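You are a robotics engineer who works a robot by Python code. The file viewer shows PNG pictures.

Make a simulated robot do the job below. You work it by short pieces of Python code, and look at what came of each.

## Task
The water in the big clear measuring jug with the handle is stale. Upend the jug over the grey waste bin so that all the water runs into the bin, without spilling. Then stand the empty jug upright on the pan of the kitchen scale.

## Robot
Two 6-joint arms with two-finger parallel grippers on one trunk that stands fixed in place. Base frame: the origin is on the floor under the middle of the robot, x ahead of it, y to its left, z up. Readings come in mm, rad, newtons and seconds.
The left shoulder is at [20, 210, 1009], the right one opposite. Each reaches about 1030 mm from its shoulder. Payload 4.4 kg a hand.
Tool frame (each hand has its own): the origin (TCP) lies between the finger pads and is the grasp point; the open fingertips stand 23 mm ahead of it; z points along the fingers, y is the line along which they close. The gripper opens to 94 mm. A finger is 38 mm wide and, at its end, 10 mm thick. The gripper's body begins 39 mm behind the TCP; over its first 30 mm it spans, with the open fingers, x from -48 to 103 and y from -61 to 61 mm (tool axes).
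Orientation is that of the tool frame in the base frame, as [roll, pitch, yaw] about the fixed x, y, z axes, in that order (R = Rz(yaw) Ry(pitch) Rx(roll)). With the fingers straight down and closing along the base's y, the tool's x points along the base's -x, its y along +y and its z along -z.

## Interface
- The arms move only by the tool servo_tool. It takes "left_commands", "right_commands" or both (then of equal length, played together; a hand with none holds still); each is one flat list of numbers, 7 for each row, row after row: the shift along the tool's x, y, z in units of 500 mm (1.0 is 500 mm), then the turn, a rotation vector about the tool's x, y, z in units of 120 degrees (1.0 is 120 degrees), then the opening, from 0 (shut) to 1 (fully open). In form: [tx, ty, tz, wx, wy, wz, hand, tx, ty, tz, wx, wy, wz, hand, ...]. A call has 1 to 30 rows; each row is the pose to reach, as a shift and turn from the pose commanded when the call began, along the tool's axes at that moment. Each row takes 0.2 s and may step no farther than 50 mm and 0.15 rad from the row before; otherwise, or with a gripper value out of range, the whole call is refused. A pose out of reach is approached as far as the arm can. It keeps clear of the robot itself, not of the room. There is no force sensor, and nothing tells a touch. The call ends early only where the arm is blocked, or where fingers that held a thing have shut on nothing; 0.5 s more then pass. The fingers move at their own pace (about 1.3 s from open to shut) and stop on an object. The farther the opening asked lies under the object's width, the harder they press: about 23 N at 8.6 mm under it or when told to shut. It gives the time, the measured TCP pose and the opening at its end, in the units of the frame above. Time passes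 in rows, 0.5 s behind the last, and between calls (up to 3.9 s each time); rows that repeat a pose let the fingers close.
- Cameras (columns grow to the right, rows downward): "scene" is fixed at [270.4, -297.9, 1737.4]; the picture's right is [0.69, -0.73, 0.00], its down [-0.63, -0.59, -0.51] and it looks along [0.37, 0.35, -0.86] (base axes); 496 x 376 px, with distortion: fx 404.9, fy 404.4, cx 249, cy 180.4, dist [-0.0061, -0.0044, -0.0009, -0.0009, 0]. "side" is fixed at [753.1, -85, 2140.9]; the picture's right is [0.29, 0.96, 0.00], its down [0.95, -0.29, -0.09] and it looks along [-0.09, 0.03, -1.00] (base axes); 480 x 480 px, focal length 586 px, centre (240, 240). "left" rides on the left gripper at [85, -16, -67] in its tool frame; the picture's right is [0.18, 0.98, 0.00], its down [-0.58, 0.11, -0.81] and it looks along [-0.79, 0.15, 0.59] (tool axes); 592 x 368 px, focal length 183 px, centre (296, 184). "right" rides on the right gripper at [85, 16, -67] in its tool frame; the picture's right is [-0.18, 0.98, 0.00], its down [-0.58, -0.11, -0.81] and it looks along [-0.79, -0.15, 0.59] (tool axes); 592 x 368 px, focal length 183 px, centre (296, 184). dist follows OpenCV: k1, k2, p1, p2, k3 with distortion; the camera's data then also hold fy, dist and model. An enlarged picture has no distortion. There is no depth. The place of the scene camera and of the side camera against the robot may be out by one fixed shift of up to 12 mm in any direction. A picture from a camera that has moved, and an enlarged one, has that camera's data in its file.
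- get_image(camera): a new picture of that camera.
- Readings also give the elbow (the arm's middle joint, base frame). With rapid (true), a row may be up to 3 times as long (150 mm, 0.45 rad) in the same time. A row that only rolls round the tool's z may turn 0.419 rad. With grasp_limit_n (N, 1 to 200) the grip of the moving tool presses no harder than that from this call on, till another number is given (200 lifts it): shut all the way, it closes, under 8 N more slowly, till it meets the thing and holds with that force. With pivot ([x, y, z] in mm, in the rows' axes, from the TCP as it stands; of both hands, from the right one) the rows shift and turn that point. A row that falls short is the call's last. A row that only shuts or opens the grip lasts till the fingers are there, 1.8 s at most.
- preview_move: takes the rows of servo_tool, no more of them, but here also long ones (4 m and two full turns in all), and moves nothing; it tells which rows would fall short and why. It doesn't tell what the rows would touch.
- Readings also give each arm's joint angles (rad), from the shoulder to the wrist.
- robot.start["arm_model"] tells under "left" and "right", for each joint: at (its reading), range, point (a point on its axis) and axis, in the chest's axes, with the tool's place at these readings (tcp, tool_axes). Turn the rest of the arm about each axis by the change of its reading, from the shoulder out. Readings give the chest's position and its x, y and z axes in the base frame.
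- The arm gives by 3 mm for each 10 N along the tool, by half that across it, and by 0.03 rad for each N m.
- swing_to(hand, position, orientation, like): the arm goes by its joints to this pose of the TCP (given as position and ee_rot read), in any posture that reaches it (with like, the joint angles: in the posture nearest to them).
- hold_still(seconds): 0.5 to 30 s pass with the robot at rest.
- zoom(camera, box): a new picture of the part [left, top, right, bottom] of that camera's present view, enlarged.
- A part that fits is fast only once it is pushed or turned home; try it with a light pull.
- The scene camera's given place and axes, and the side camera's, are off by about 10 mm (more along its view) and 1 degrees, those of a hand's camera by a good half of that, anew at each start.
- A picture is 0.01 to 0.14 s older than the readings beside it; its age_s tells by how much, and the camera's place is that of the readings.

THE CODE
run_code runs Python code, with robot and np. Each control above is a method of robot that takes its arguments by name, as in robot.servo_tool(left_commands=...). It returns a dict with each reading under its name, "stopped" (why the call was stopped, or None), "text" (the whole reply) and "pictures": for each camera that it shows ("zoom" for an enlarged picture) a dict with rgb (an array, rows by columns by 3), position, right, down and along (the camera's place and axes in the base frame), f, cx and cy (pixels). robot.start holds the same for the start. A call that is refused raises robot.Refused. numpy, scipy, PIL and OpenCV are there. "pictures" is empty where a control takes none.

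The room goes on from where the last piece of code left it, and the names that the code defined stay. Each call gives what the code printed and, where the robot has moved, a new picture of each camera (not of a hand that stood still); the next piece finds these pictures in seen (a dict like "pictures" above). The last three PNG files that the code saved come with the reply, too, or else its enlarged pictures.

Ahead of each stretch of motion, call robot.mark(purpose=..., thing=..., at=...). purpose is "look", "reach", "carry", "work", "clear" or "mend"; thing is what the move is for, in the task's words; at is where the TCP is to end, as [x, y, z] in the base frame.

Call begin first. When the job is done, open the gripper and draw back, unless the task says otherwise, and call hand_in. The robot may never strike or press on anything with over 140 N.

Request:
begin()

```text
The code runs in /workdir/runs/start0.
time: 0.0
left_position: [354.4, 224.8, 693.6]
left_ee_rot: [-2.794, 0.023, -2.98]
left_gripper_width: 93.9
left_joint angles: [0.15, 0.913, 0.0, 2.501, -0.002, -0.349, -0.003]
left_elbow: [409.8, 350.4, 1227.6]
right_position: [355.0, -224.2, 693.6]
right_ee_rot: [2.794, 0.023, 2.979]
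right_gripper_width: 94.2
right_joint angles: [0.15, 0.913, 0.0, 2.501, -0.002, -0.349, -0.003]
right_elbow: [407.9, -351.0, 1226.8]
chest position: [0.9, -0.1, 1008.5]
chest axes: [[1.0, 0.0, 0.0], [0.0, 1.0, 0.0], [0.0, 0.0, 1.0]]
at 0 s; pictures: scene, right, left, side
```

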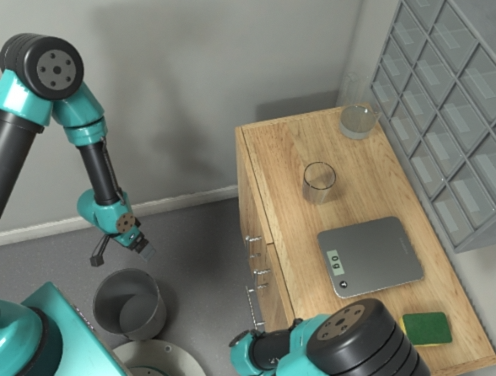

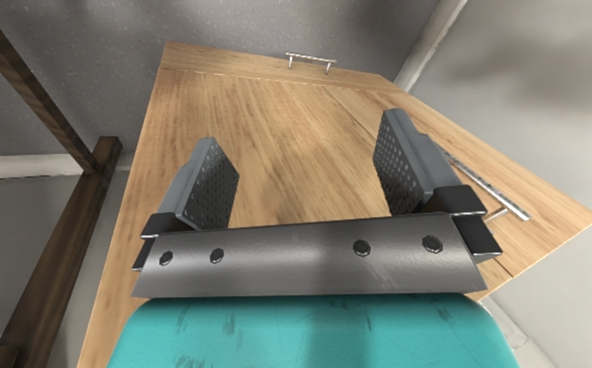

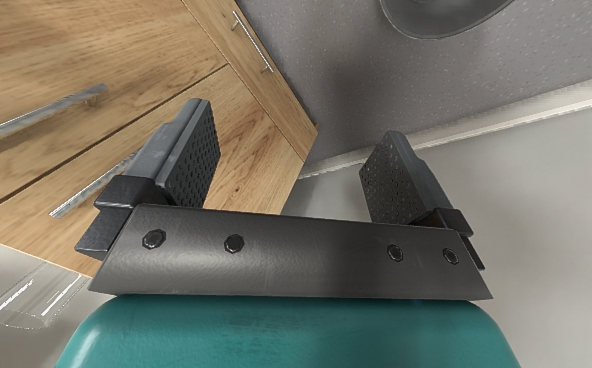

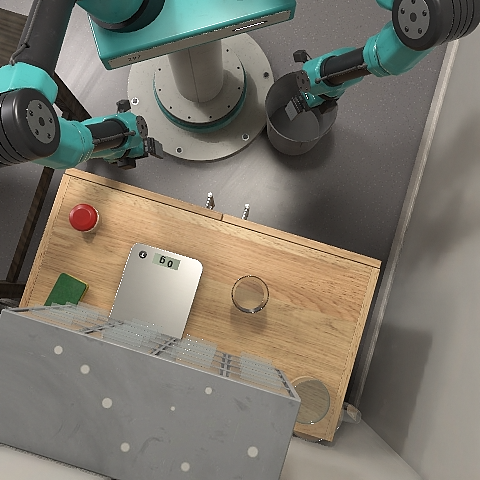

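```python
print(robot.start['arm_model'])
print(robot.start.keys())
from PIL import Image
def sv(p,n):
    Image.fromarray(np.asarray(p['rgb']).astype('uint8')).save(n)
Z={}
def zm(cam,box,name):
    r=robot.zoom(camera=cam,box=box)
    p=r['pictures']['zoom']; Z[name]=p; sv(p,name+'.png'); print(name,{k:v for k,v in p.items() if k!='rgb'},p['rgb'].shape)
    return p
zm('scene',[310,55,410,155],'a')
zm('side',[280,360,380,460],'b')
zm('scene',[80,255,180,355],'c')
for k,p in robot.start['pictures'].items(): print(k,{k:v for k,v in p.items() if k!='rgb'})
```

```text
{'left': {'at': [0.1501, 0.91228, 0.0, 2.50088, -0.00244, -0.34872, -0.00279], 'range': [[-2.25147, 2.25147], [-1.46608, 2.05949], [0.0, 0.0], [0.03491, 2.56563], [-2.86234, 2.86234], [-2.00713, 2.00713], [-3.00197, 3.00197]], 'point': [[20.0, 148.4, -167.7], [20.0, 209.6, 0.0], [129.7, 254.6, 74.9], [410.5, 352.1, 218.0], [418.1, 310.3, 100.0], [340.9, 283.2, -148.4], [346.2, 259.9, -214.2]], 'axis': [[0.0, 0.3429, 0.9394], [-0.1496, 0.9288, -0.339], [0.0, 0.0, 0.0], [-0.1496, 0.9288, -0.339], [0.2653, 0.368, 0.8912], [-0.1472, 0.9289, -0.3398], [-0.0762, 0.3319, 0.9403]], 'slides': [False, False, False, False, False, False, False], 'tcp': [354.4, 224.4, -314.8], 'tool_axes': [[-0.9866, -0.1616, -0.0229], [-0.1444, 0.9294, -0.3397], [0.0762, -0.3319, -0.9403]]}, 'right': {'at': [0.15027, 0.91228, 0.0, 2.50088, -0.00262, -0.34872, -0.00279], 'range': [[-2.25147, 2.25147], [-1.46608, 2.05949], [0.0, 0.0], [0.03491, 2.56563], [-2.86234, 2.86234], [-2.00713, 2.00713], [-3.00197, 3.00197]], 'point': [[20.0, -148.4, -167.7], [20.0, -209.6, 0.0], [129.7, -254.6, 74.9], [410.5, -352.1, 218.0], [418.1, -310.3, 100.1], [340.9, -283.2, -148.4], [346.2, -260.0, -214.2]], 'axis': [[0.0, 0.3429, -0.9394], [0.1496, 0.9288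, 0.339], [0.0, 0.0, 0.0], [0.1496, 0.9288, 0.339], [-0.2653, 0.368, -0.8912], [0.1472, 0.9289, 0.3398], [0.0762, 0.3319, -0.9403]], 'slides': [False, False, False, False, False, False, False], 'tcp': [354.4, -224.4, -314.8], 'tool_axes': [[-0.9866, 0.1617, -0.0229], [0.1444, 0.9294, 0.3397], [0.0762, 0.3319, -0.9403]]}}
dict_keys(['stopped', 'text', 'time', 'left_position', 'left_ee_rot', 'left_gripper_width', 'left_joint angles', 'left_elbow', 'right_position', 'right_ee_rot', 'right_gripper_width', 'right_joint angles', 'right_elbow', 'chest position', 'chest axes', 'pictures', 'arm_model'])
a {'position': array([ 270.4, -297.9, 1737.4]), 'right': array([ 0.6859, -0.7277,  0.    ]), 'down': array([-0.6264, -0.5905, -0.5088]), 'along': array([ 0.3702,  0.349 , -0.8609]), 'f': 1514.3, 'cx': -168.1, 'cy': 470.2, 'age_s': 0.031} (375, 496, 3)
b {'position': array([ 753.1,  -85. , 2140.9]), 'right': array([0.2909, 0.9567, 0.    ]), 'down': array([ 0.9527, -0.2897, -0.0924]), 'along': array([-0.0884,  0.0269, -0.9957]), 'f': 2813.5, 'cx': -192.0, 'cy': -576.0, 'age_s': 0.04} (480, 480, 3)
c {'position': array([ 270.4, -297.9, 1737.4]), 'right': array([ 0.6859, -0.7277,  0.    ]), 'down': array([-0.6264, -0.5905, -0.5088]), 'along': array([ 0.3702,  0.349 , -0.8609]), 'f': 1508.0, 'cx': 691.8, 'cy': -278.3, 'age_s': 0.031} (375, 496, 3)
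scene {'position': array([ 270.4, -297.9, 1737.4]), 'right': array([ 0.6859, -0.7277,  0.    ]), 'down': array([-0.6264, -0.5905, -0.5088]), 'along': array([ 0.3702,  0.349 , -0.8609]), 'f': 404.9, 'cx': 249.0, 'cy': 180.4, 'fy': 404.4, 'dist': array([-0.0061, -0.0044, -0.0009, -0.0009,  0.    ]), 'model': 'radial', 'age_s': 0.031}
right {'position': array([ 268. , -220.6,  761.7]), 'right': array([0.3246, 0.8833, 0.3381]), 'down': array([ 0.4966, -0.4634,  0.7339]), 'along': array([ 0.805 , -0.0703, -0.5892]), 'f': 182.6, 'cx': 296.0, 'cy': 184.0, 'age_s': 0.027}
left {'position': array([267.1, 218.4, 760.6]), 'right': array([-0.3243,  0.8839, -0.3369]), 'down': array([0.4966, 0.4623, 0.7347]), 'along': array([ 0.8052,  0.071 , -0.5888]), 'f': 182.6, 'cx': 296.0, 'cy': 184.0, 'age_s': 0.042}
side {'position': array([ 753.1,  -85. , 2140.9]), 'right': array([0.2909, 0.9567, 0.    ]), 'down': array([ 0.9527, -0.2897, -0.0924]), 'along': array([-0.0884,  0.0269, -0.9957]), 'f': 586.1, 'cx': 240.0, 'cy': 240.0, 'age_s': 0.04}
at 0 s; pictures: a.png, b.png, c.png
```

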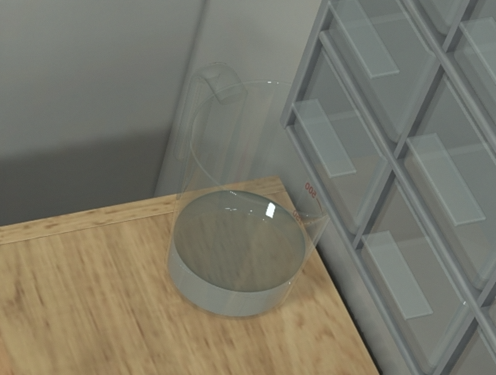

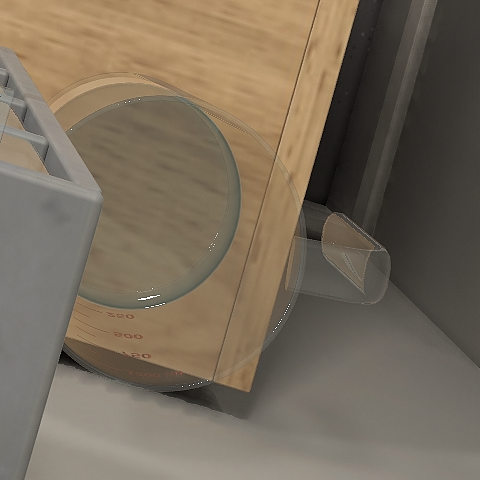

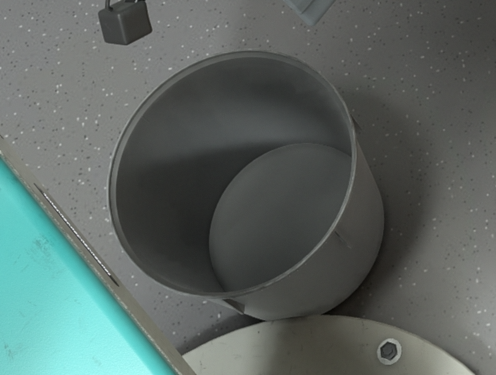

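```python
import cv2
def ray(p,u,v):
    if 'dist' in p and p.get('dist') is not None:
        K=np.array([[p['f'],0,p['cx']],[0,p.get('fy',p['f']),p['cy']],[0,0,1]])
        x,y=cv2.undistortPoints(np.array([[[u,v]]],float),K,np.array(p['dist']))[0,0]
    else:
        x=(u-p['cx'])/p['f']; y=(v-p['cy'])/p['f']
    d=np.array(p['right'])*x+np.array(p['down'])*y+np.array(p['along'])
    return np.array(p['position'],float),d/np.linalg.norm(d)
def onz(p,u,v,z):
    o,d=ray(p,u,v); return o+d*(z-o[2])/d[2]
def tri(*obs):
    A=np.zeros((3,3));b=np.zeros(3);R=[]
    for p,u,v in obs:
        o,d=ray(p,u,v);M=np.eye(3)-np.outer(d,d);A+=M;b+=M@o;R.append((o,M))
    X=np.linalg.solve(A,b)
    return X.round(1),[round(float(np.linalg.norm(M@(X-o))),1) for o,M in R]
def proj(p,X):
    X=np.atleast_2d(np.array(X,float))-np.array(p['position'])
    z=X@np.array(p['along'])
    return np.stack([X@np.array(p['right'])/z*p['f']+p['cx'],X@np.array(p['down'])/z*p.get('fy',p['f'])+p['cy']],1)
def big(p,n,s=2):
    im=Image.fromarray(np.asarray(p['rgb']).astype('uint8')); im.resize((im.width*s,im.height*s),Image.LANCZOS).save(n)
zm('scene',[220,40,440,206],'d')
zm('side',[220,230,470,480],'e')
zm('left',[0,220,160,368],'f')
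big(Z['d'],'d.png');big(Z['e'],'e.png');big(Z['f'],'f.png')
```

```text
d {'position': array([ 270.4, -297.9, 1737.4]), 'right': array([ 0.6859, -0.7277,  0.    ]), 'down': array([-0.6264, -0.5905, -0.5088]), 'along': array([ 0.3702,  0.349 , -0.8609]), 'f': 910.1, 'cx': 65.1, 'cy': 316.9, 'age_s': 0.031} (375, 496, 3)
e {'position': array([ 753.1,  -85. , 2140.9]), 'right': array([0.2909, 0.9567, 0.    ]), 'down': array([ 0.9527, -0.2897, -0.0924]), 'along': array([-0.0884,  0.0269, -0.9957]), 'f': 1125.4, 'cx': 38.4, 'cy': 19.2, 'age_s': 0.04} (480, 480, 3)
f {'position': array([267.1, 218.4, 760.6]), 'right': array([-0.3243,  0.8839, -0.3369]), 'down': array([0.4966, 0.4623, 0.7347]), 'along': array([ 0.8052,  0.071 , -0.5888]), 'f': 454.1, 'cx': 736.0, 'cy': -89.5, 'age_s': 0.042} (368, 592, 3)
at 0 s; pictures: d.png, e.png, f.png
```

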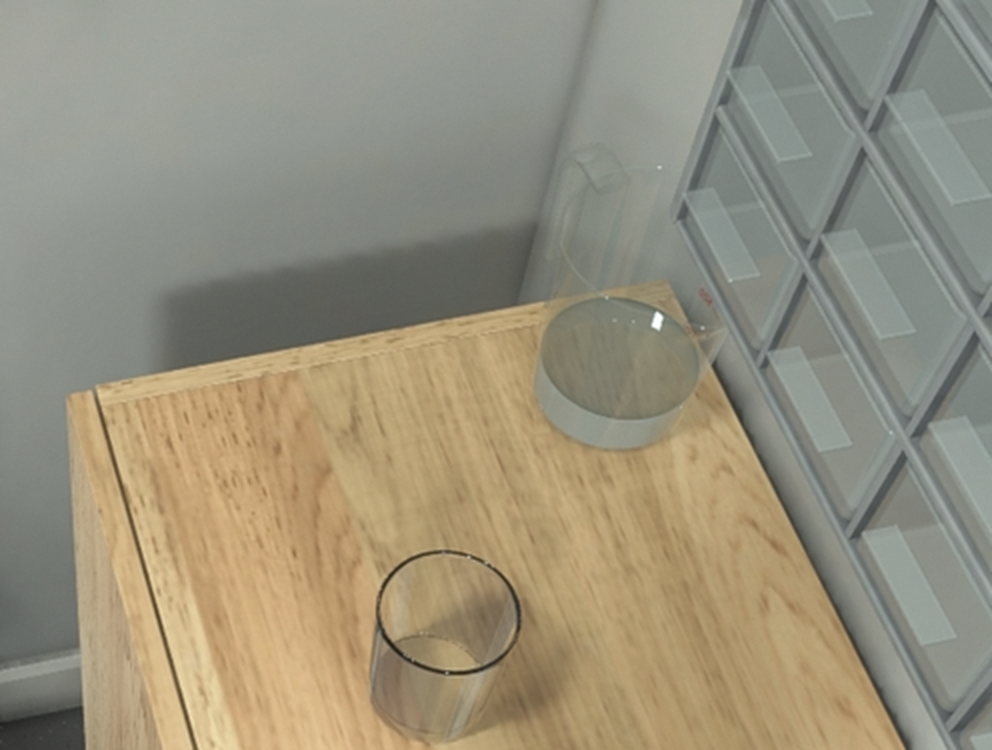

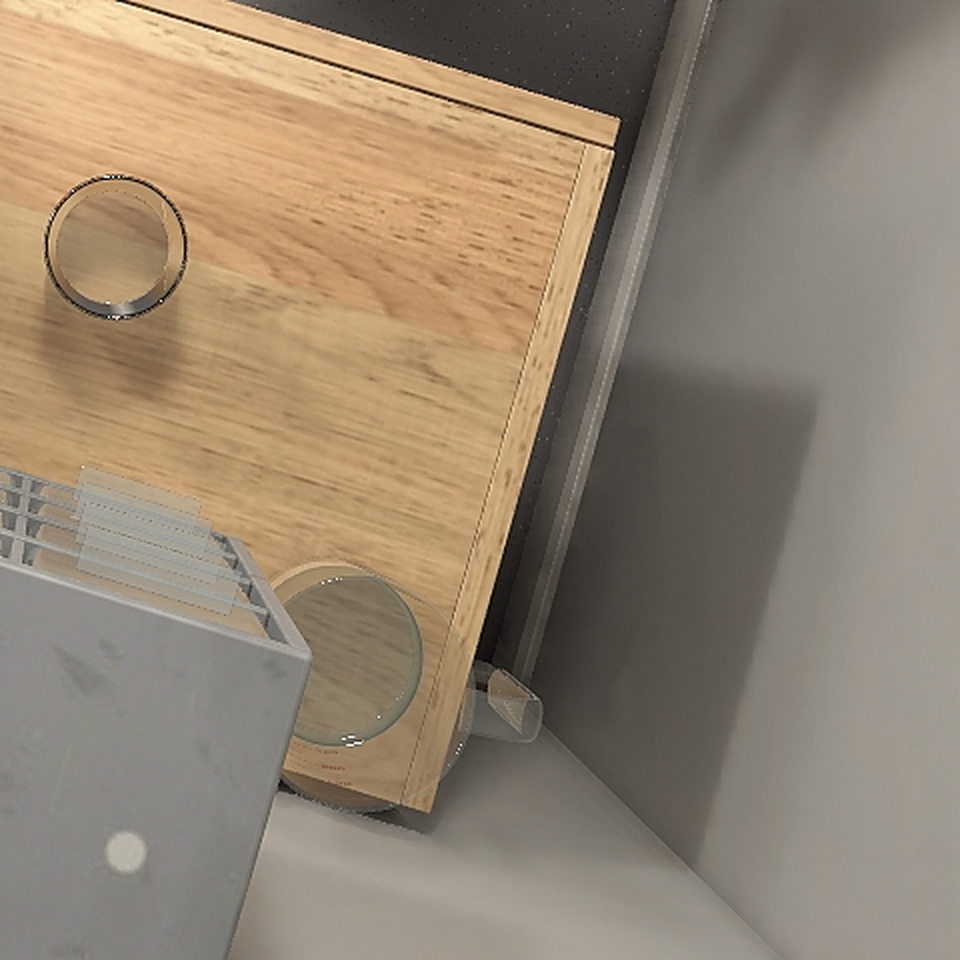

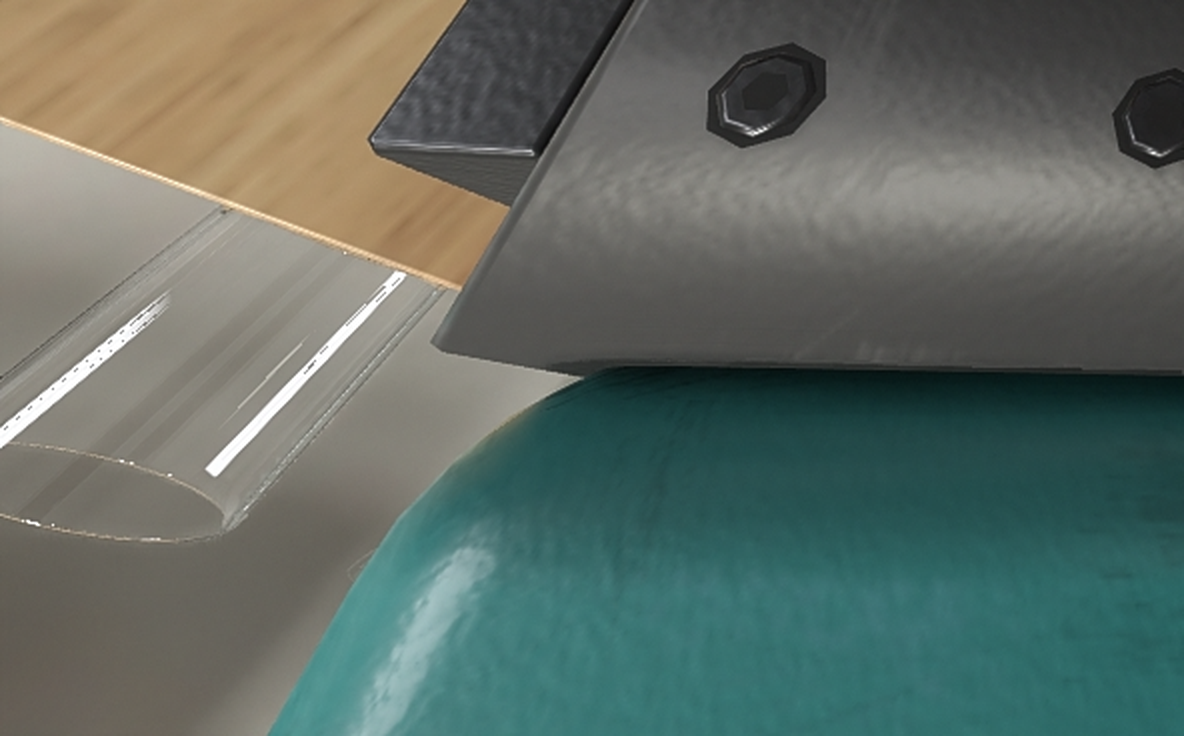

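```python
d,e=Z['d'],Z['e']
P=robot.start['pictures']
print('counter front-left door top',tri((d,67/2,394/2),(e,620/2,119/2)))
print('counter front-left carcass',tri((d,97/2,385/2),(e,614/2,151/2)))
print('counter back-left',tri((d,667/2,282/2),(e,432/2,813/2)))
print('glass rim',tri((d,449/2,612/2),(e,116/2,247/2)))
print('drawer unit low front-left',tri((d,676/2,220/2),(e,238/2,540/2)))
a,b=Z['a'],Z['b']
print('water',tri((a,239,241),(b,135,203)))
print('handle top',tri((a,215,70),(b,370,265)))
zm('scene',[330,62,390,107],'g')
zm('side',[310,385,370,445],'h')
zm('scene',[330,100,390,145],'i')
def enh(p,n,s=2,lo=1,hi=99):
    x=np.asarray(p['rgb']).astype(float); l,h=np.percentile(x,[lo,hi]); x=np.clip((x-l)/(h-l),0,1)*255
    im=Image.fromarray(x.astype('uint8')); im.resize((im.width*s,im.height*s),Image.LANCZOS).save(n)
for k in 'ghi': enh(Z[k],k+'.png')
```

```text
counter front-left door top (array([777.2, 243.6, 795.3]), [5.3, 5.3])
counter front-left carcass (array([794.4, 233.2, 798. ]), [5.6, 5.6])
counter back-left (array([1129.4,   14.1,  791.2]), [3.9, 3.9])
glass rim (array([760.9, -68. , 892.3]), [4.2, 4.2])
drawer unit low front-left (array([ 906.9,  -57.5, 1074.9]), [5.2, 5.2])
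water (array([1023.3,  -13.3,  827.1]), [3.0, 3.0])
handle top (array([1056.8,   64.8,  929.6]), [6.2, 6.2])
g {'position': array([ 270.4, -297.9, 1737.4]), 'right': array([ 0.6859, -0.7277,  0.    ]), 'down': array([-0.6264, -0.5905, -0.5088]), 'along': array([ 0.3702,  0.349 , -0.8609]), 'f': 3332.9, 'cx': -667.2, 'cy': 978.5, 'age_s': 0.031} (375, 496, 3)
h {'position': array([ 753.1,  -85. , 2140.9]), 'right': array([0.2909, 0.9567, 0.    ]), 'down': array([ 0.9527, -0.2897, -0.0924]), 'along': array([-0.0884,  0.0269, -0.9957]), 'f': 4689.1, 'cx': -560.0, 'cy': -1160.0, 'age_s': 0.04} (480, 480, 3)
i {'position': array([ 270.4, -297.9, 1737.4]), 'right': array([ 0.6859, -0.7277,  0.    ]), 'down': array([-0.6264, -0.5905, -0.5088]), 'along': array([ 0.3702,  0.349 , -0.8609]), 'f': 3337.6, 'cx': -668.2, 'cy': 665.4, 'age_s': 0.031} (375, 496, 3)
at 0 s; pictures: g.png, h.png, i.png
```

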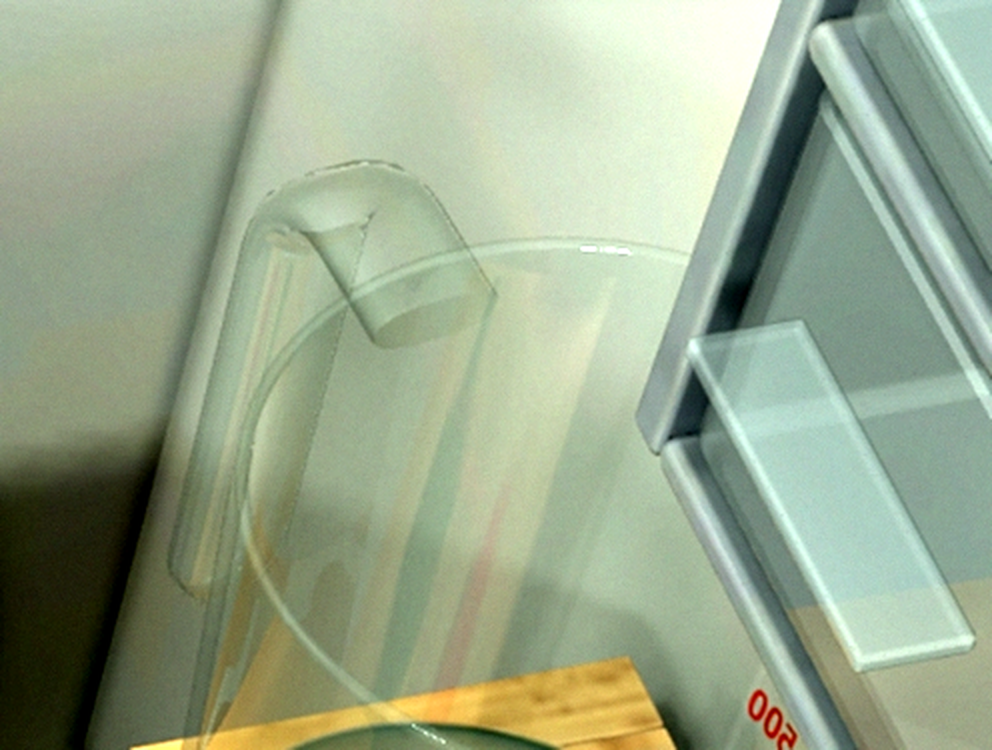

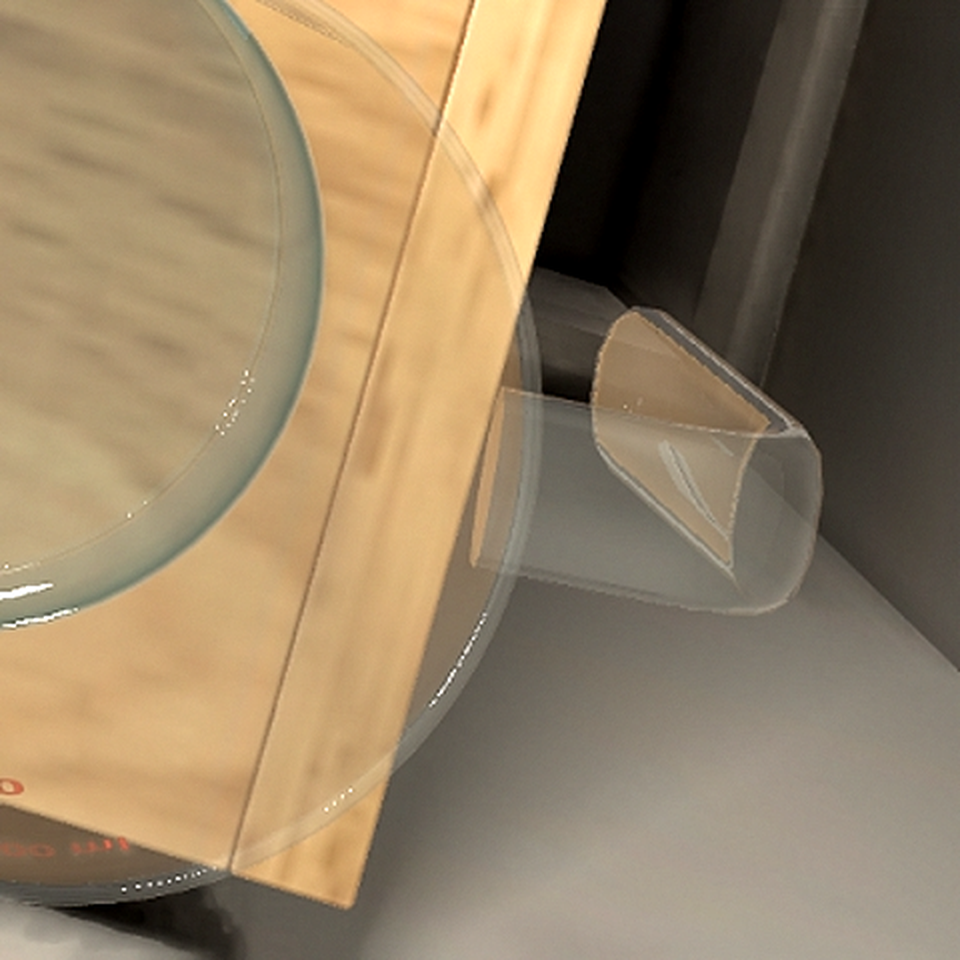

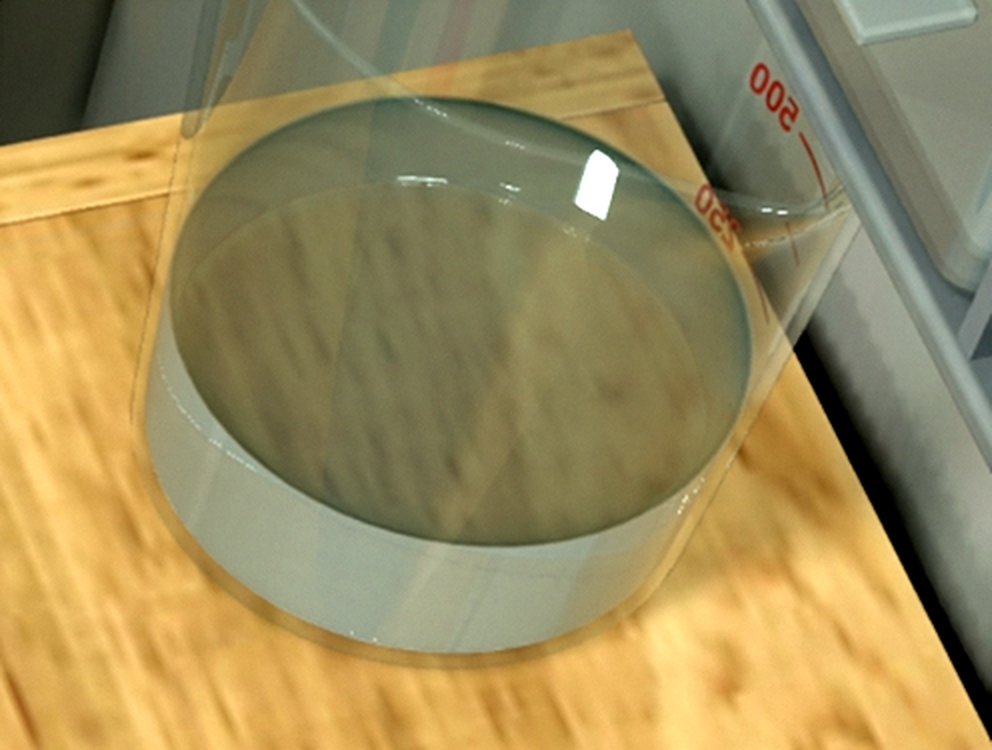

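```python
from scipy.spatial.transform import Rotation as Rot, Slerp
from scipy.optimize import least_squares
AM=robot.start['arm_model']; CH=np.array([0,0,1008.7])
def fk(h,q,full=False):
    m=AM[h]; R=np.eye(3); t=np.zeros(3); pts=[]; axs=[]
    for i in range(7):
        p=np.array(m['point'][i]); a=np.array(m['axis'][i])
        pts.append(R@p+t+CH); axs.append(R@a)
        if np.linalg.norm(a)<.5: continue
        Ri=Rot.from_rotvec(a/np.linalg.norm(a)*(q[i]-m['at'][i])).as_matrix()
        t=R@(p-Ri@p)+t; R=R@Ri
    T=R@np.array(m['tcp'])+t+CH; RT=R@Rot.from_matrix(np.array(m['tool_axes']).T).as_matrix()
    return (T,RT,np.array(pts),np.array(axs)) if full else (T,RT)
def rpy(r): return Rot.from_euler('xyz',r).as_matrix()
print(fk('left',AM['left']['at'])[1], rpy(robot.start['left_ee_rot']))
for q4 in [0.035,0.1,0.2,0.3,0.4,0.5,0.6]:
    T,R,pts,ax=fk('left',[0,1.57,0,q4,0,0,0],True); print(q4,T.round(),np.linalg.norm(T-pts[1]).round(1),np.linalg.norm(pts[5]-pts[1]).round(1))
print(pts.round(),ax.round(3))
S=robot.start
def rows_to(p0,R0,poses):
    out=[]
    for p,R,g in poses:
        out+=list(R0.T@(np.array(p)-p0)/500)+list(Rot.from_matrix(R0.T@R).as_rotvec()/np.radians(120))+[g]
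    return [float(x) for x in out]
def Rz_(z,xup):
    z=np.array(z,float);z/=np.linalg.norm(z);x=np.array(xup,float);x-=z*(x@z);x/=np.linalg.norm(x);return np.stack([x,np.cross(z,x),z],1)
p0=np.array(S['left_position']);R0=rpy(S['left_ee_rot'])
for tgt in [[1000,70,900],[1050,65,900],[1150,65,900]]:
    r=robot.preview_move(left_commands=rows_to(p0,R0,[(tgt,Rz_([1,-.14,-.1],[0,0,-1]),1)]))
    print(r['text'])
```

```text
[[-0.98658661 -0.14436954  0.07618599]
 [-0.16162502  0.92938101 -0.33185582]
 [-0.02289594 -0.33971807 -0.94024859]] [[-0.98671125 -0.14353648  0.07614584]
 [-0.16084776  0.92920728 -0.33271886]
 [-0.02299797 -0.34054533 -0.93994679]]
0.035 [1036.  270.  967.] 1018.7 842.2
0.1 [1036.  257.  934.] 1020.2 844.0
0.2 [1032.  239.  882.] 1020.5 845.0
0.3 [1023.  220.  831.] 1018.3 843.9
0.4 [1008.  202.  782.] 1013.6 840.7
0.5 [988. 185. 734.] 1006.3 835.5
0.6 [963. 168. 688.] 996.6 828.3
[[  20.  148.  841.]
 [  20.  210. 1009.]
 [ 160.  210. 1009.]
 [ 488.  196.  970.]
 [ 609.  184.  939.]
 [ 817.  202.  782.]
 [ 874.  188.  745.]] [[ 0.     0.343  0.939]
 [-0.     0.939 -0.343]
 [ 0.     0.     0.   ]
 [-0.     0.939 -0.343]
 [-0.826  0.193  0.53 ]
 [ 0.     0.939 -0.343]
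 [-0.826  0.193  0.53 ]]
every row is in reach
left hand would fall short: row 1 (row 1: the arm is stretched; short by 38.0 mm and 0.07 rad; no clear posture reaches the last pose from here)
left hand would fall short: row 1 (row 1: joint 6 at its end (1 is at the shoulder); short by 161.0 mm and 0.279 rad; no clear posture reaches the last pose from here)
at 0 s; pictures: scene, side
```

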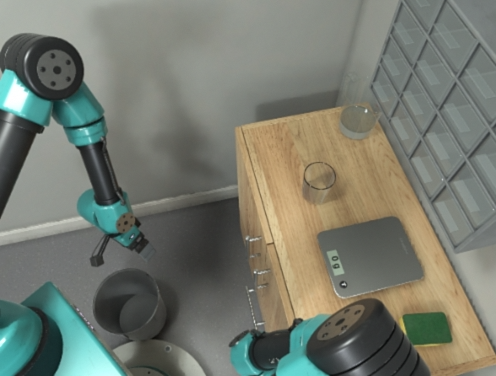

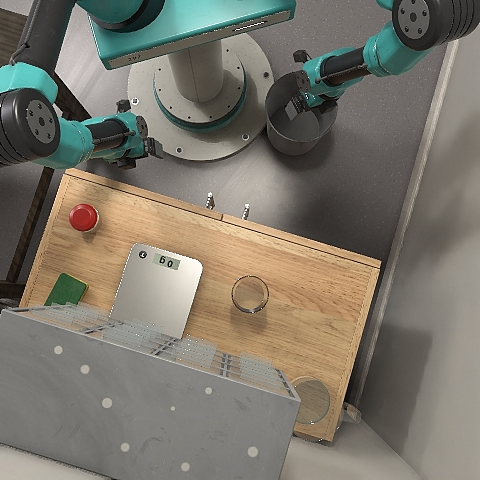

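```python
zm('side',[255,40,375,160],'j')
zm('scene',[65,180,185,271],'k')
zm('side',[70,80,190,200],'l')
for k in 'jkl': big(Z[k],k+'.png')
```

```text
j {'position': array([ 753.1,  -85. , 2140.9]), 'right': array([0.2909, 0.9567, 0.    ]), 'down': array([ 0.9527, -0.2897, -0.0924]), 'along': array([-0.0884,  0.0269, -0.9957]), 'f': 2344.5, 'cx': -60.0, 'cy': 800.0, 'age_s': 0.04} (480, 480, 3)
k {'position': array([ 270.4, -297.9, 1737.4]), 'right': array([ 0.6859, -0.7277,  0.    ]), 'down': array([-0.6264, -0.5905, -0.5088]), 'along': array([ 0.3702,  0.349 , -0.8609]), 'f': 1662.8, 'cx': 757.4, 'cy': 1.6, 'age_s': 0.031} (375, 496, 3)
l {'position': array([ 753.1,  -85. , 2140.9]), 'right': array([0.2909, 0.9567, 0.    ]), 'down': array([ 0.9527, -0.2897, -0.0924]), 'along': array([-0.0884,  0.0269, -0.9957]), 'f': 2344.5, 'cx': 680.0, 'cy': 640.0, 'age_s': 0.04} (480, 480, 3)
at 0 s; pictures: j.png, k.png, l.png
```

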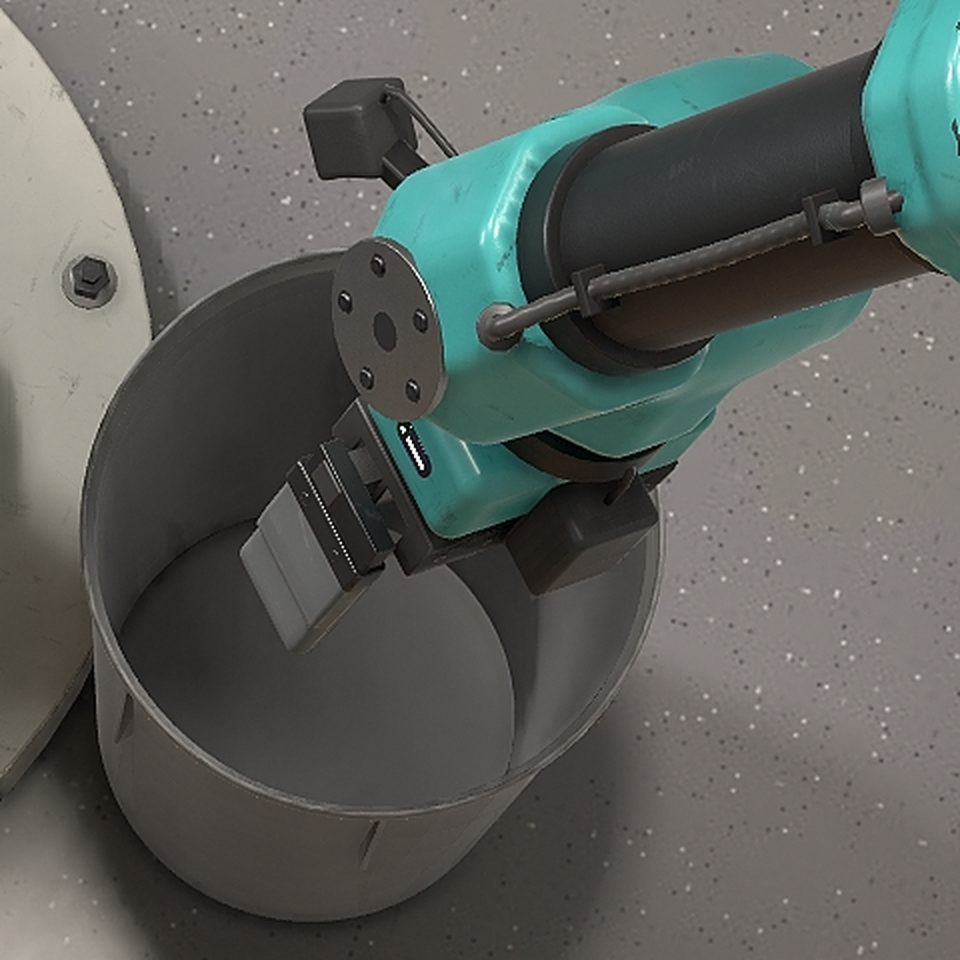

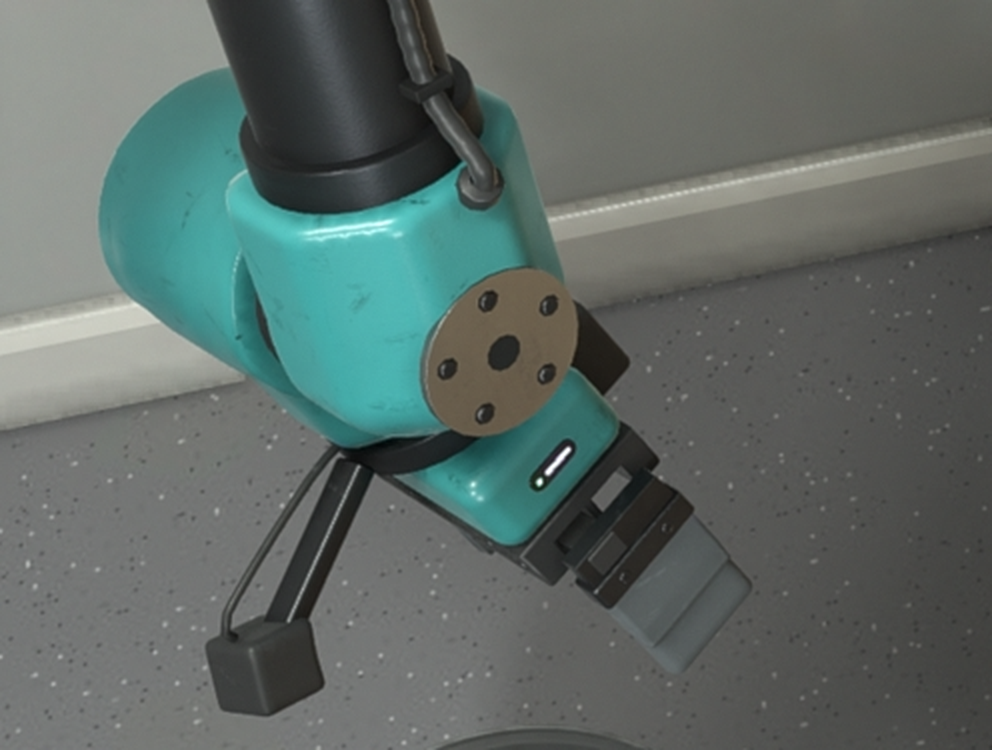

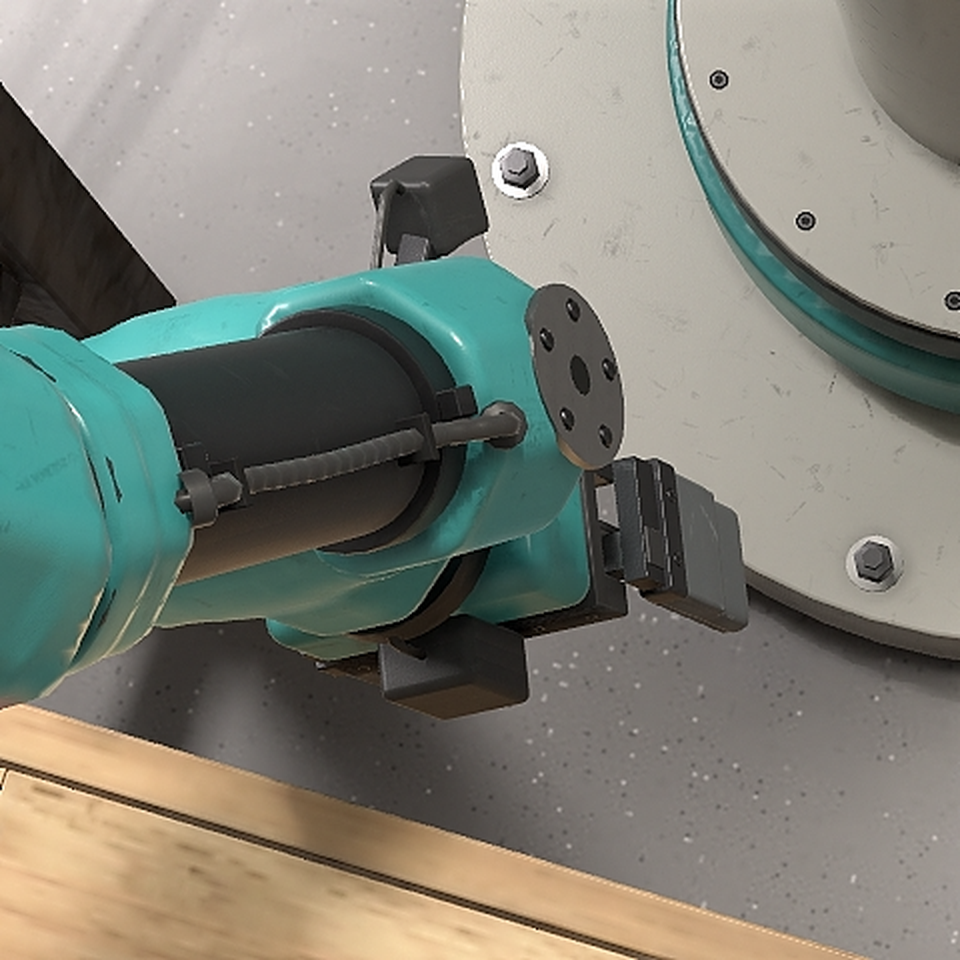

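```python
zm('side',[90,225,220,355],'m')
zm('scene',[305,205,440,307],'n')
zm('side',[275,368,365,458],'o')
for k in 'mn': big(Z[k],k+'.png')
enh(Z['o'],'o.png')
```

```text
m {'position': array([ 753.1,  -85. , 2140.9]), 'right': array([0.2909, 0.9567, 0.    ]), 'down': array([ 0.9527, -0.2897, -0.0924]), 'along': array([-0.0884,  0.0269, -0.9957]), 'f': 2164.2, 'cx': 553.8, 'cy': 55.4, 'age_s': 0.04} (480, 480, 3)
n {'position': array([ 270.4, -297.9, 1737.4]), 'right': array([ 0.6859, -0.7277,  0.    ]), 'down': array([-0.6264, -0.5905, -0.5088]), 'along': array([ 0.3702,  0.349 , -0.8609]), 'f': 1478.8, 'cx': -204.7, 'cy': -90.2, 'age_s': 0.031} (375, 496, 3)
o {'position': array([ 753.1,  -85. , 2140.9]), 'right': array([0.2909, 0.9567, 0.    ]), 'down': array([ 0.9527, -0.2897, -0.0924]), 'along': array([-0.0884,  0.0269, -0.9957]), 'f': 3126.1, 'cx': -186.7, 'cy': -682.7, 'age_s': 0.04} (480, 480, 3)
at 0 s; pictures: m.png, n.png, o.png
```

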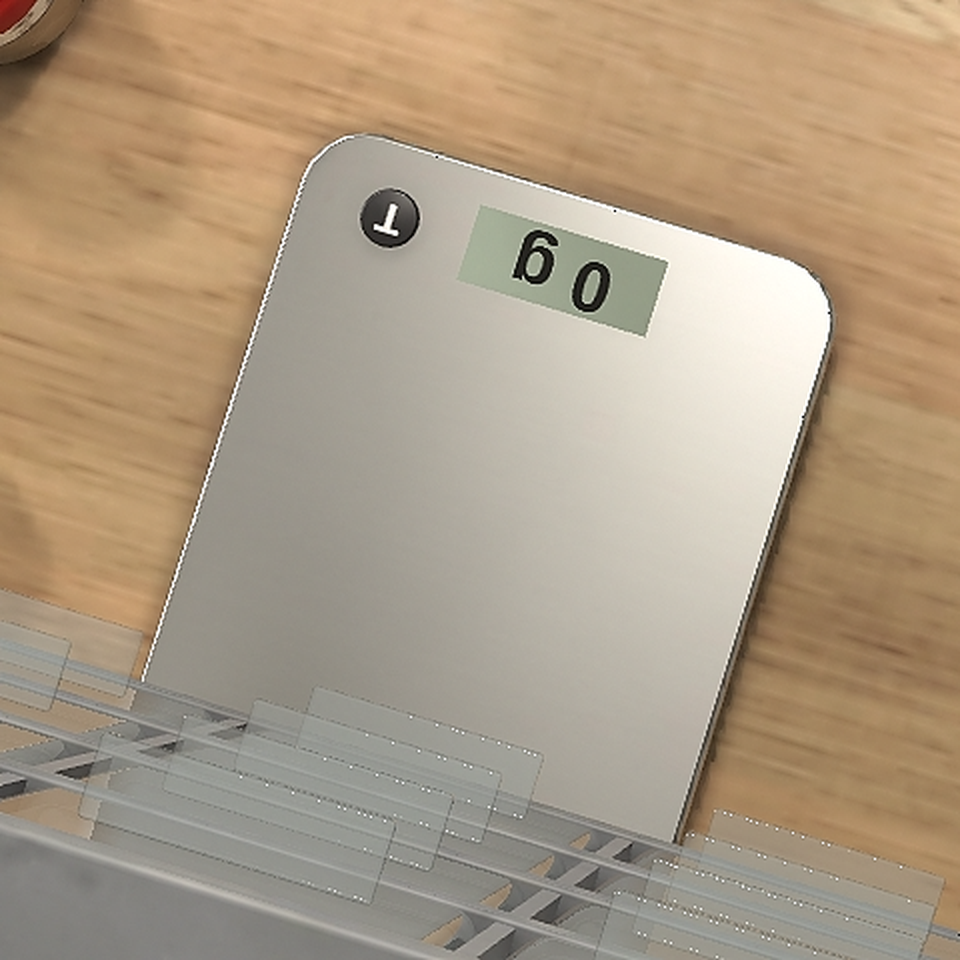

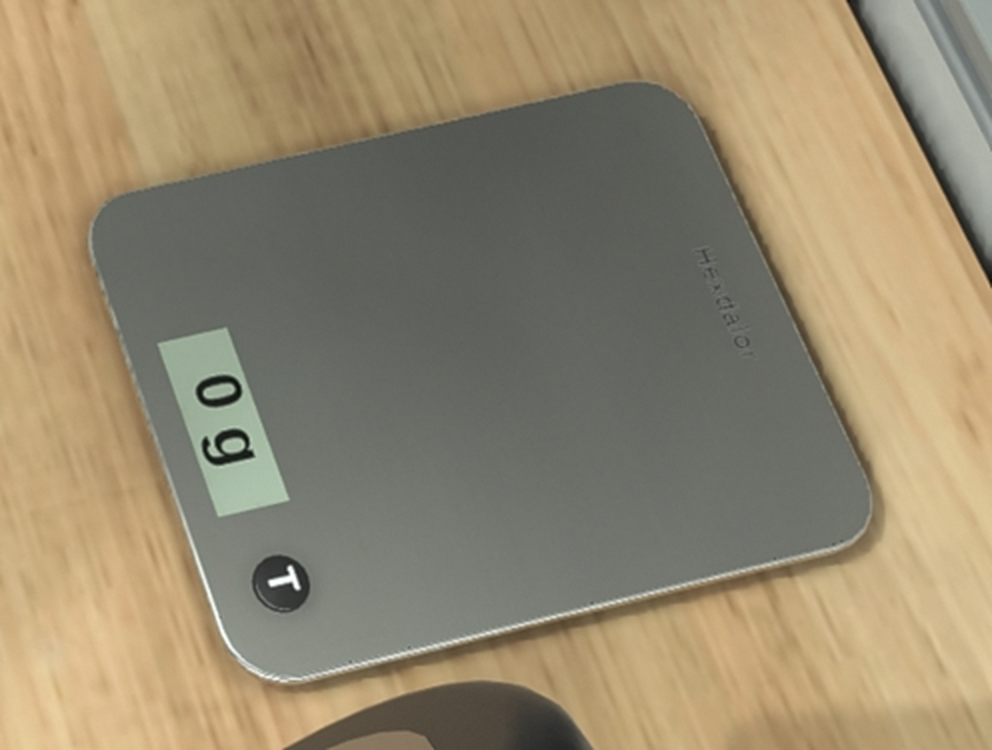

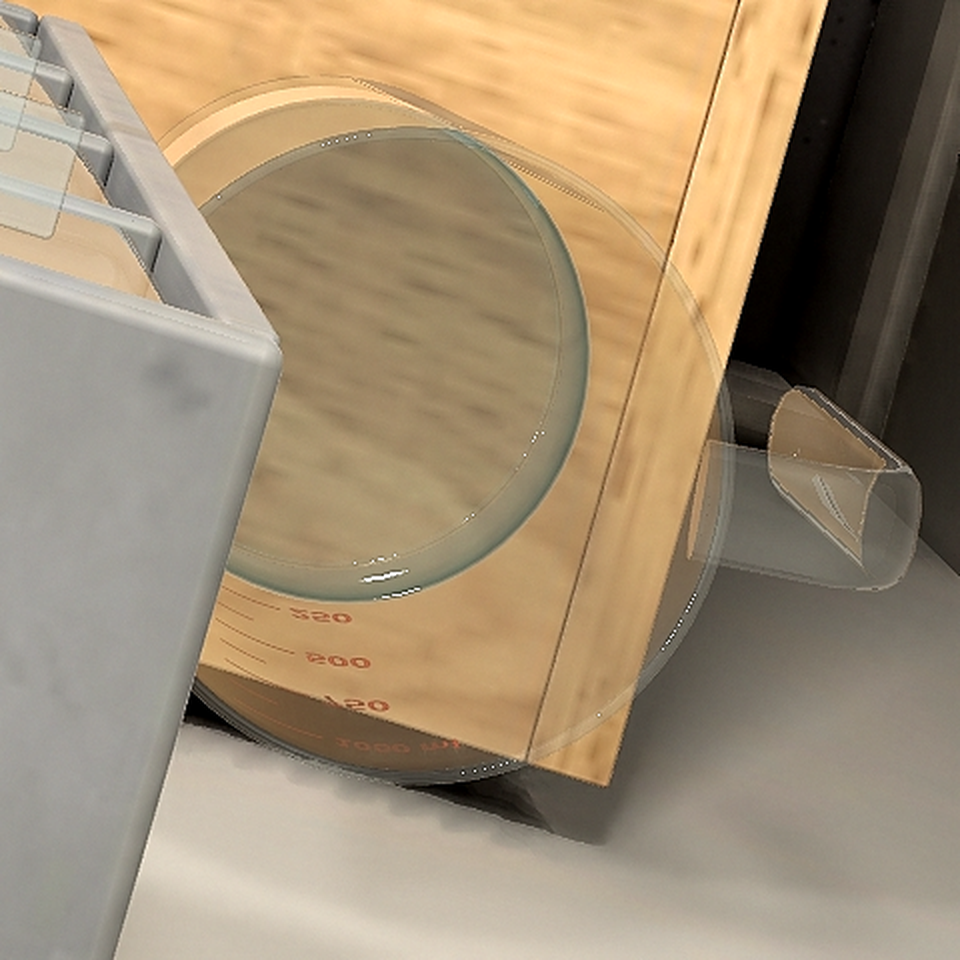

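```python
zm('side',[375,0,455,80],'p')
zm('side',[0,80,80,160],'q')
zm('scene',[10,30,110,106],'r')
zm('scene',[300,295,400,371],'s')
zm('side',[110,20,290,200],'t')
def cat(ks,n):
    H=max(Z[k]['rgb'].shape[0] for k in ks)
    Image.fromarray(np.hstack([np.pad(Z[k]['rgb'],((0,H-Z[k]['rgb'].shape[0]),(0,500-Z[k]['rgb'].shape[1]),(0,0))) for k in ks]).astype('uint8')).save(n)
cat('pq','pq.png');cat('rs','rs.png');big(Z['t'],'t2.png')
```

```text
p {'position': array([ 753.1,  -85. , 2140.9]), 'right': array([0.2909, 0.9567, 0.    ]), 'down': array([ 0.9527, -0.2897, -0.0924]), 'along': array([-0.0884,  0.0269, -0.9957]), 'f': 3516.8, 'cx': -810.0, 'cy': 1440.0, 'age_s': 0.04} (480, 480, 3)
q {'position': array([ 753.1,  -85. , 2140.9]), 'right': array([0.2909, 0.9567, 0.    ]), 'down': array([ 0.9527, -0.2897, -0.0924]), 'along': array([-0.0884,  0.0269, -0.9957]), 'f': 3516.8, 'cx': 1440.0, 'cy': 960.0, 'age_s': 0.04} (480, 480, 3)
r {'position': array([ 270.4, -297.9, 1737.4]), 'right': array([ 0.6859, -0.7277,  0.    ]), 'down': array([-0.6264, -0.5905, -0.5088]), 'along': array([ 0.3702,  0.349 , -0.8609]), 'f': 1990.6, 'cx': 1177.7, 'cy': 741.1, 'age_s': 0.031} (375, 496, 3)
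s {'position': array([ 270.4, -297.9, 1737.4]), 'right': array([ 0.6859, -0.7277,  0.    ]), 'down': array([-0.6264, -0.5905, -0.5088]), 'along': array([ 0.3702,  0.349 , -0.8609]), 'f': 1977.4, 'cx': -247.6, 'cy': -561.4, 'age_s': 0.031} (375, 496, 3)
t {'position': array([ 753.1,  -85. , 2140.9]), 'right': array([0.2909, 0.9567, 0.    ]), 'down': array([ 0.9527, -0.2897, -0.0924]), 'along': array([-0.0884,  0.0269, -0.9957]), 'f': 1563.0, 'cx': 346.7, 'cy': 586.7, 'age_s': 0.04} (480, 480, 3)
at 0 s; pictures: pq.png, rs.png, t2.png
```

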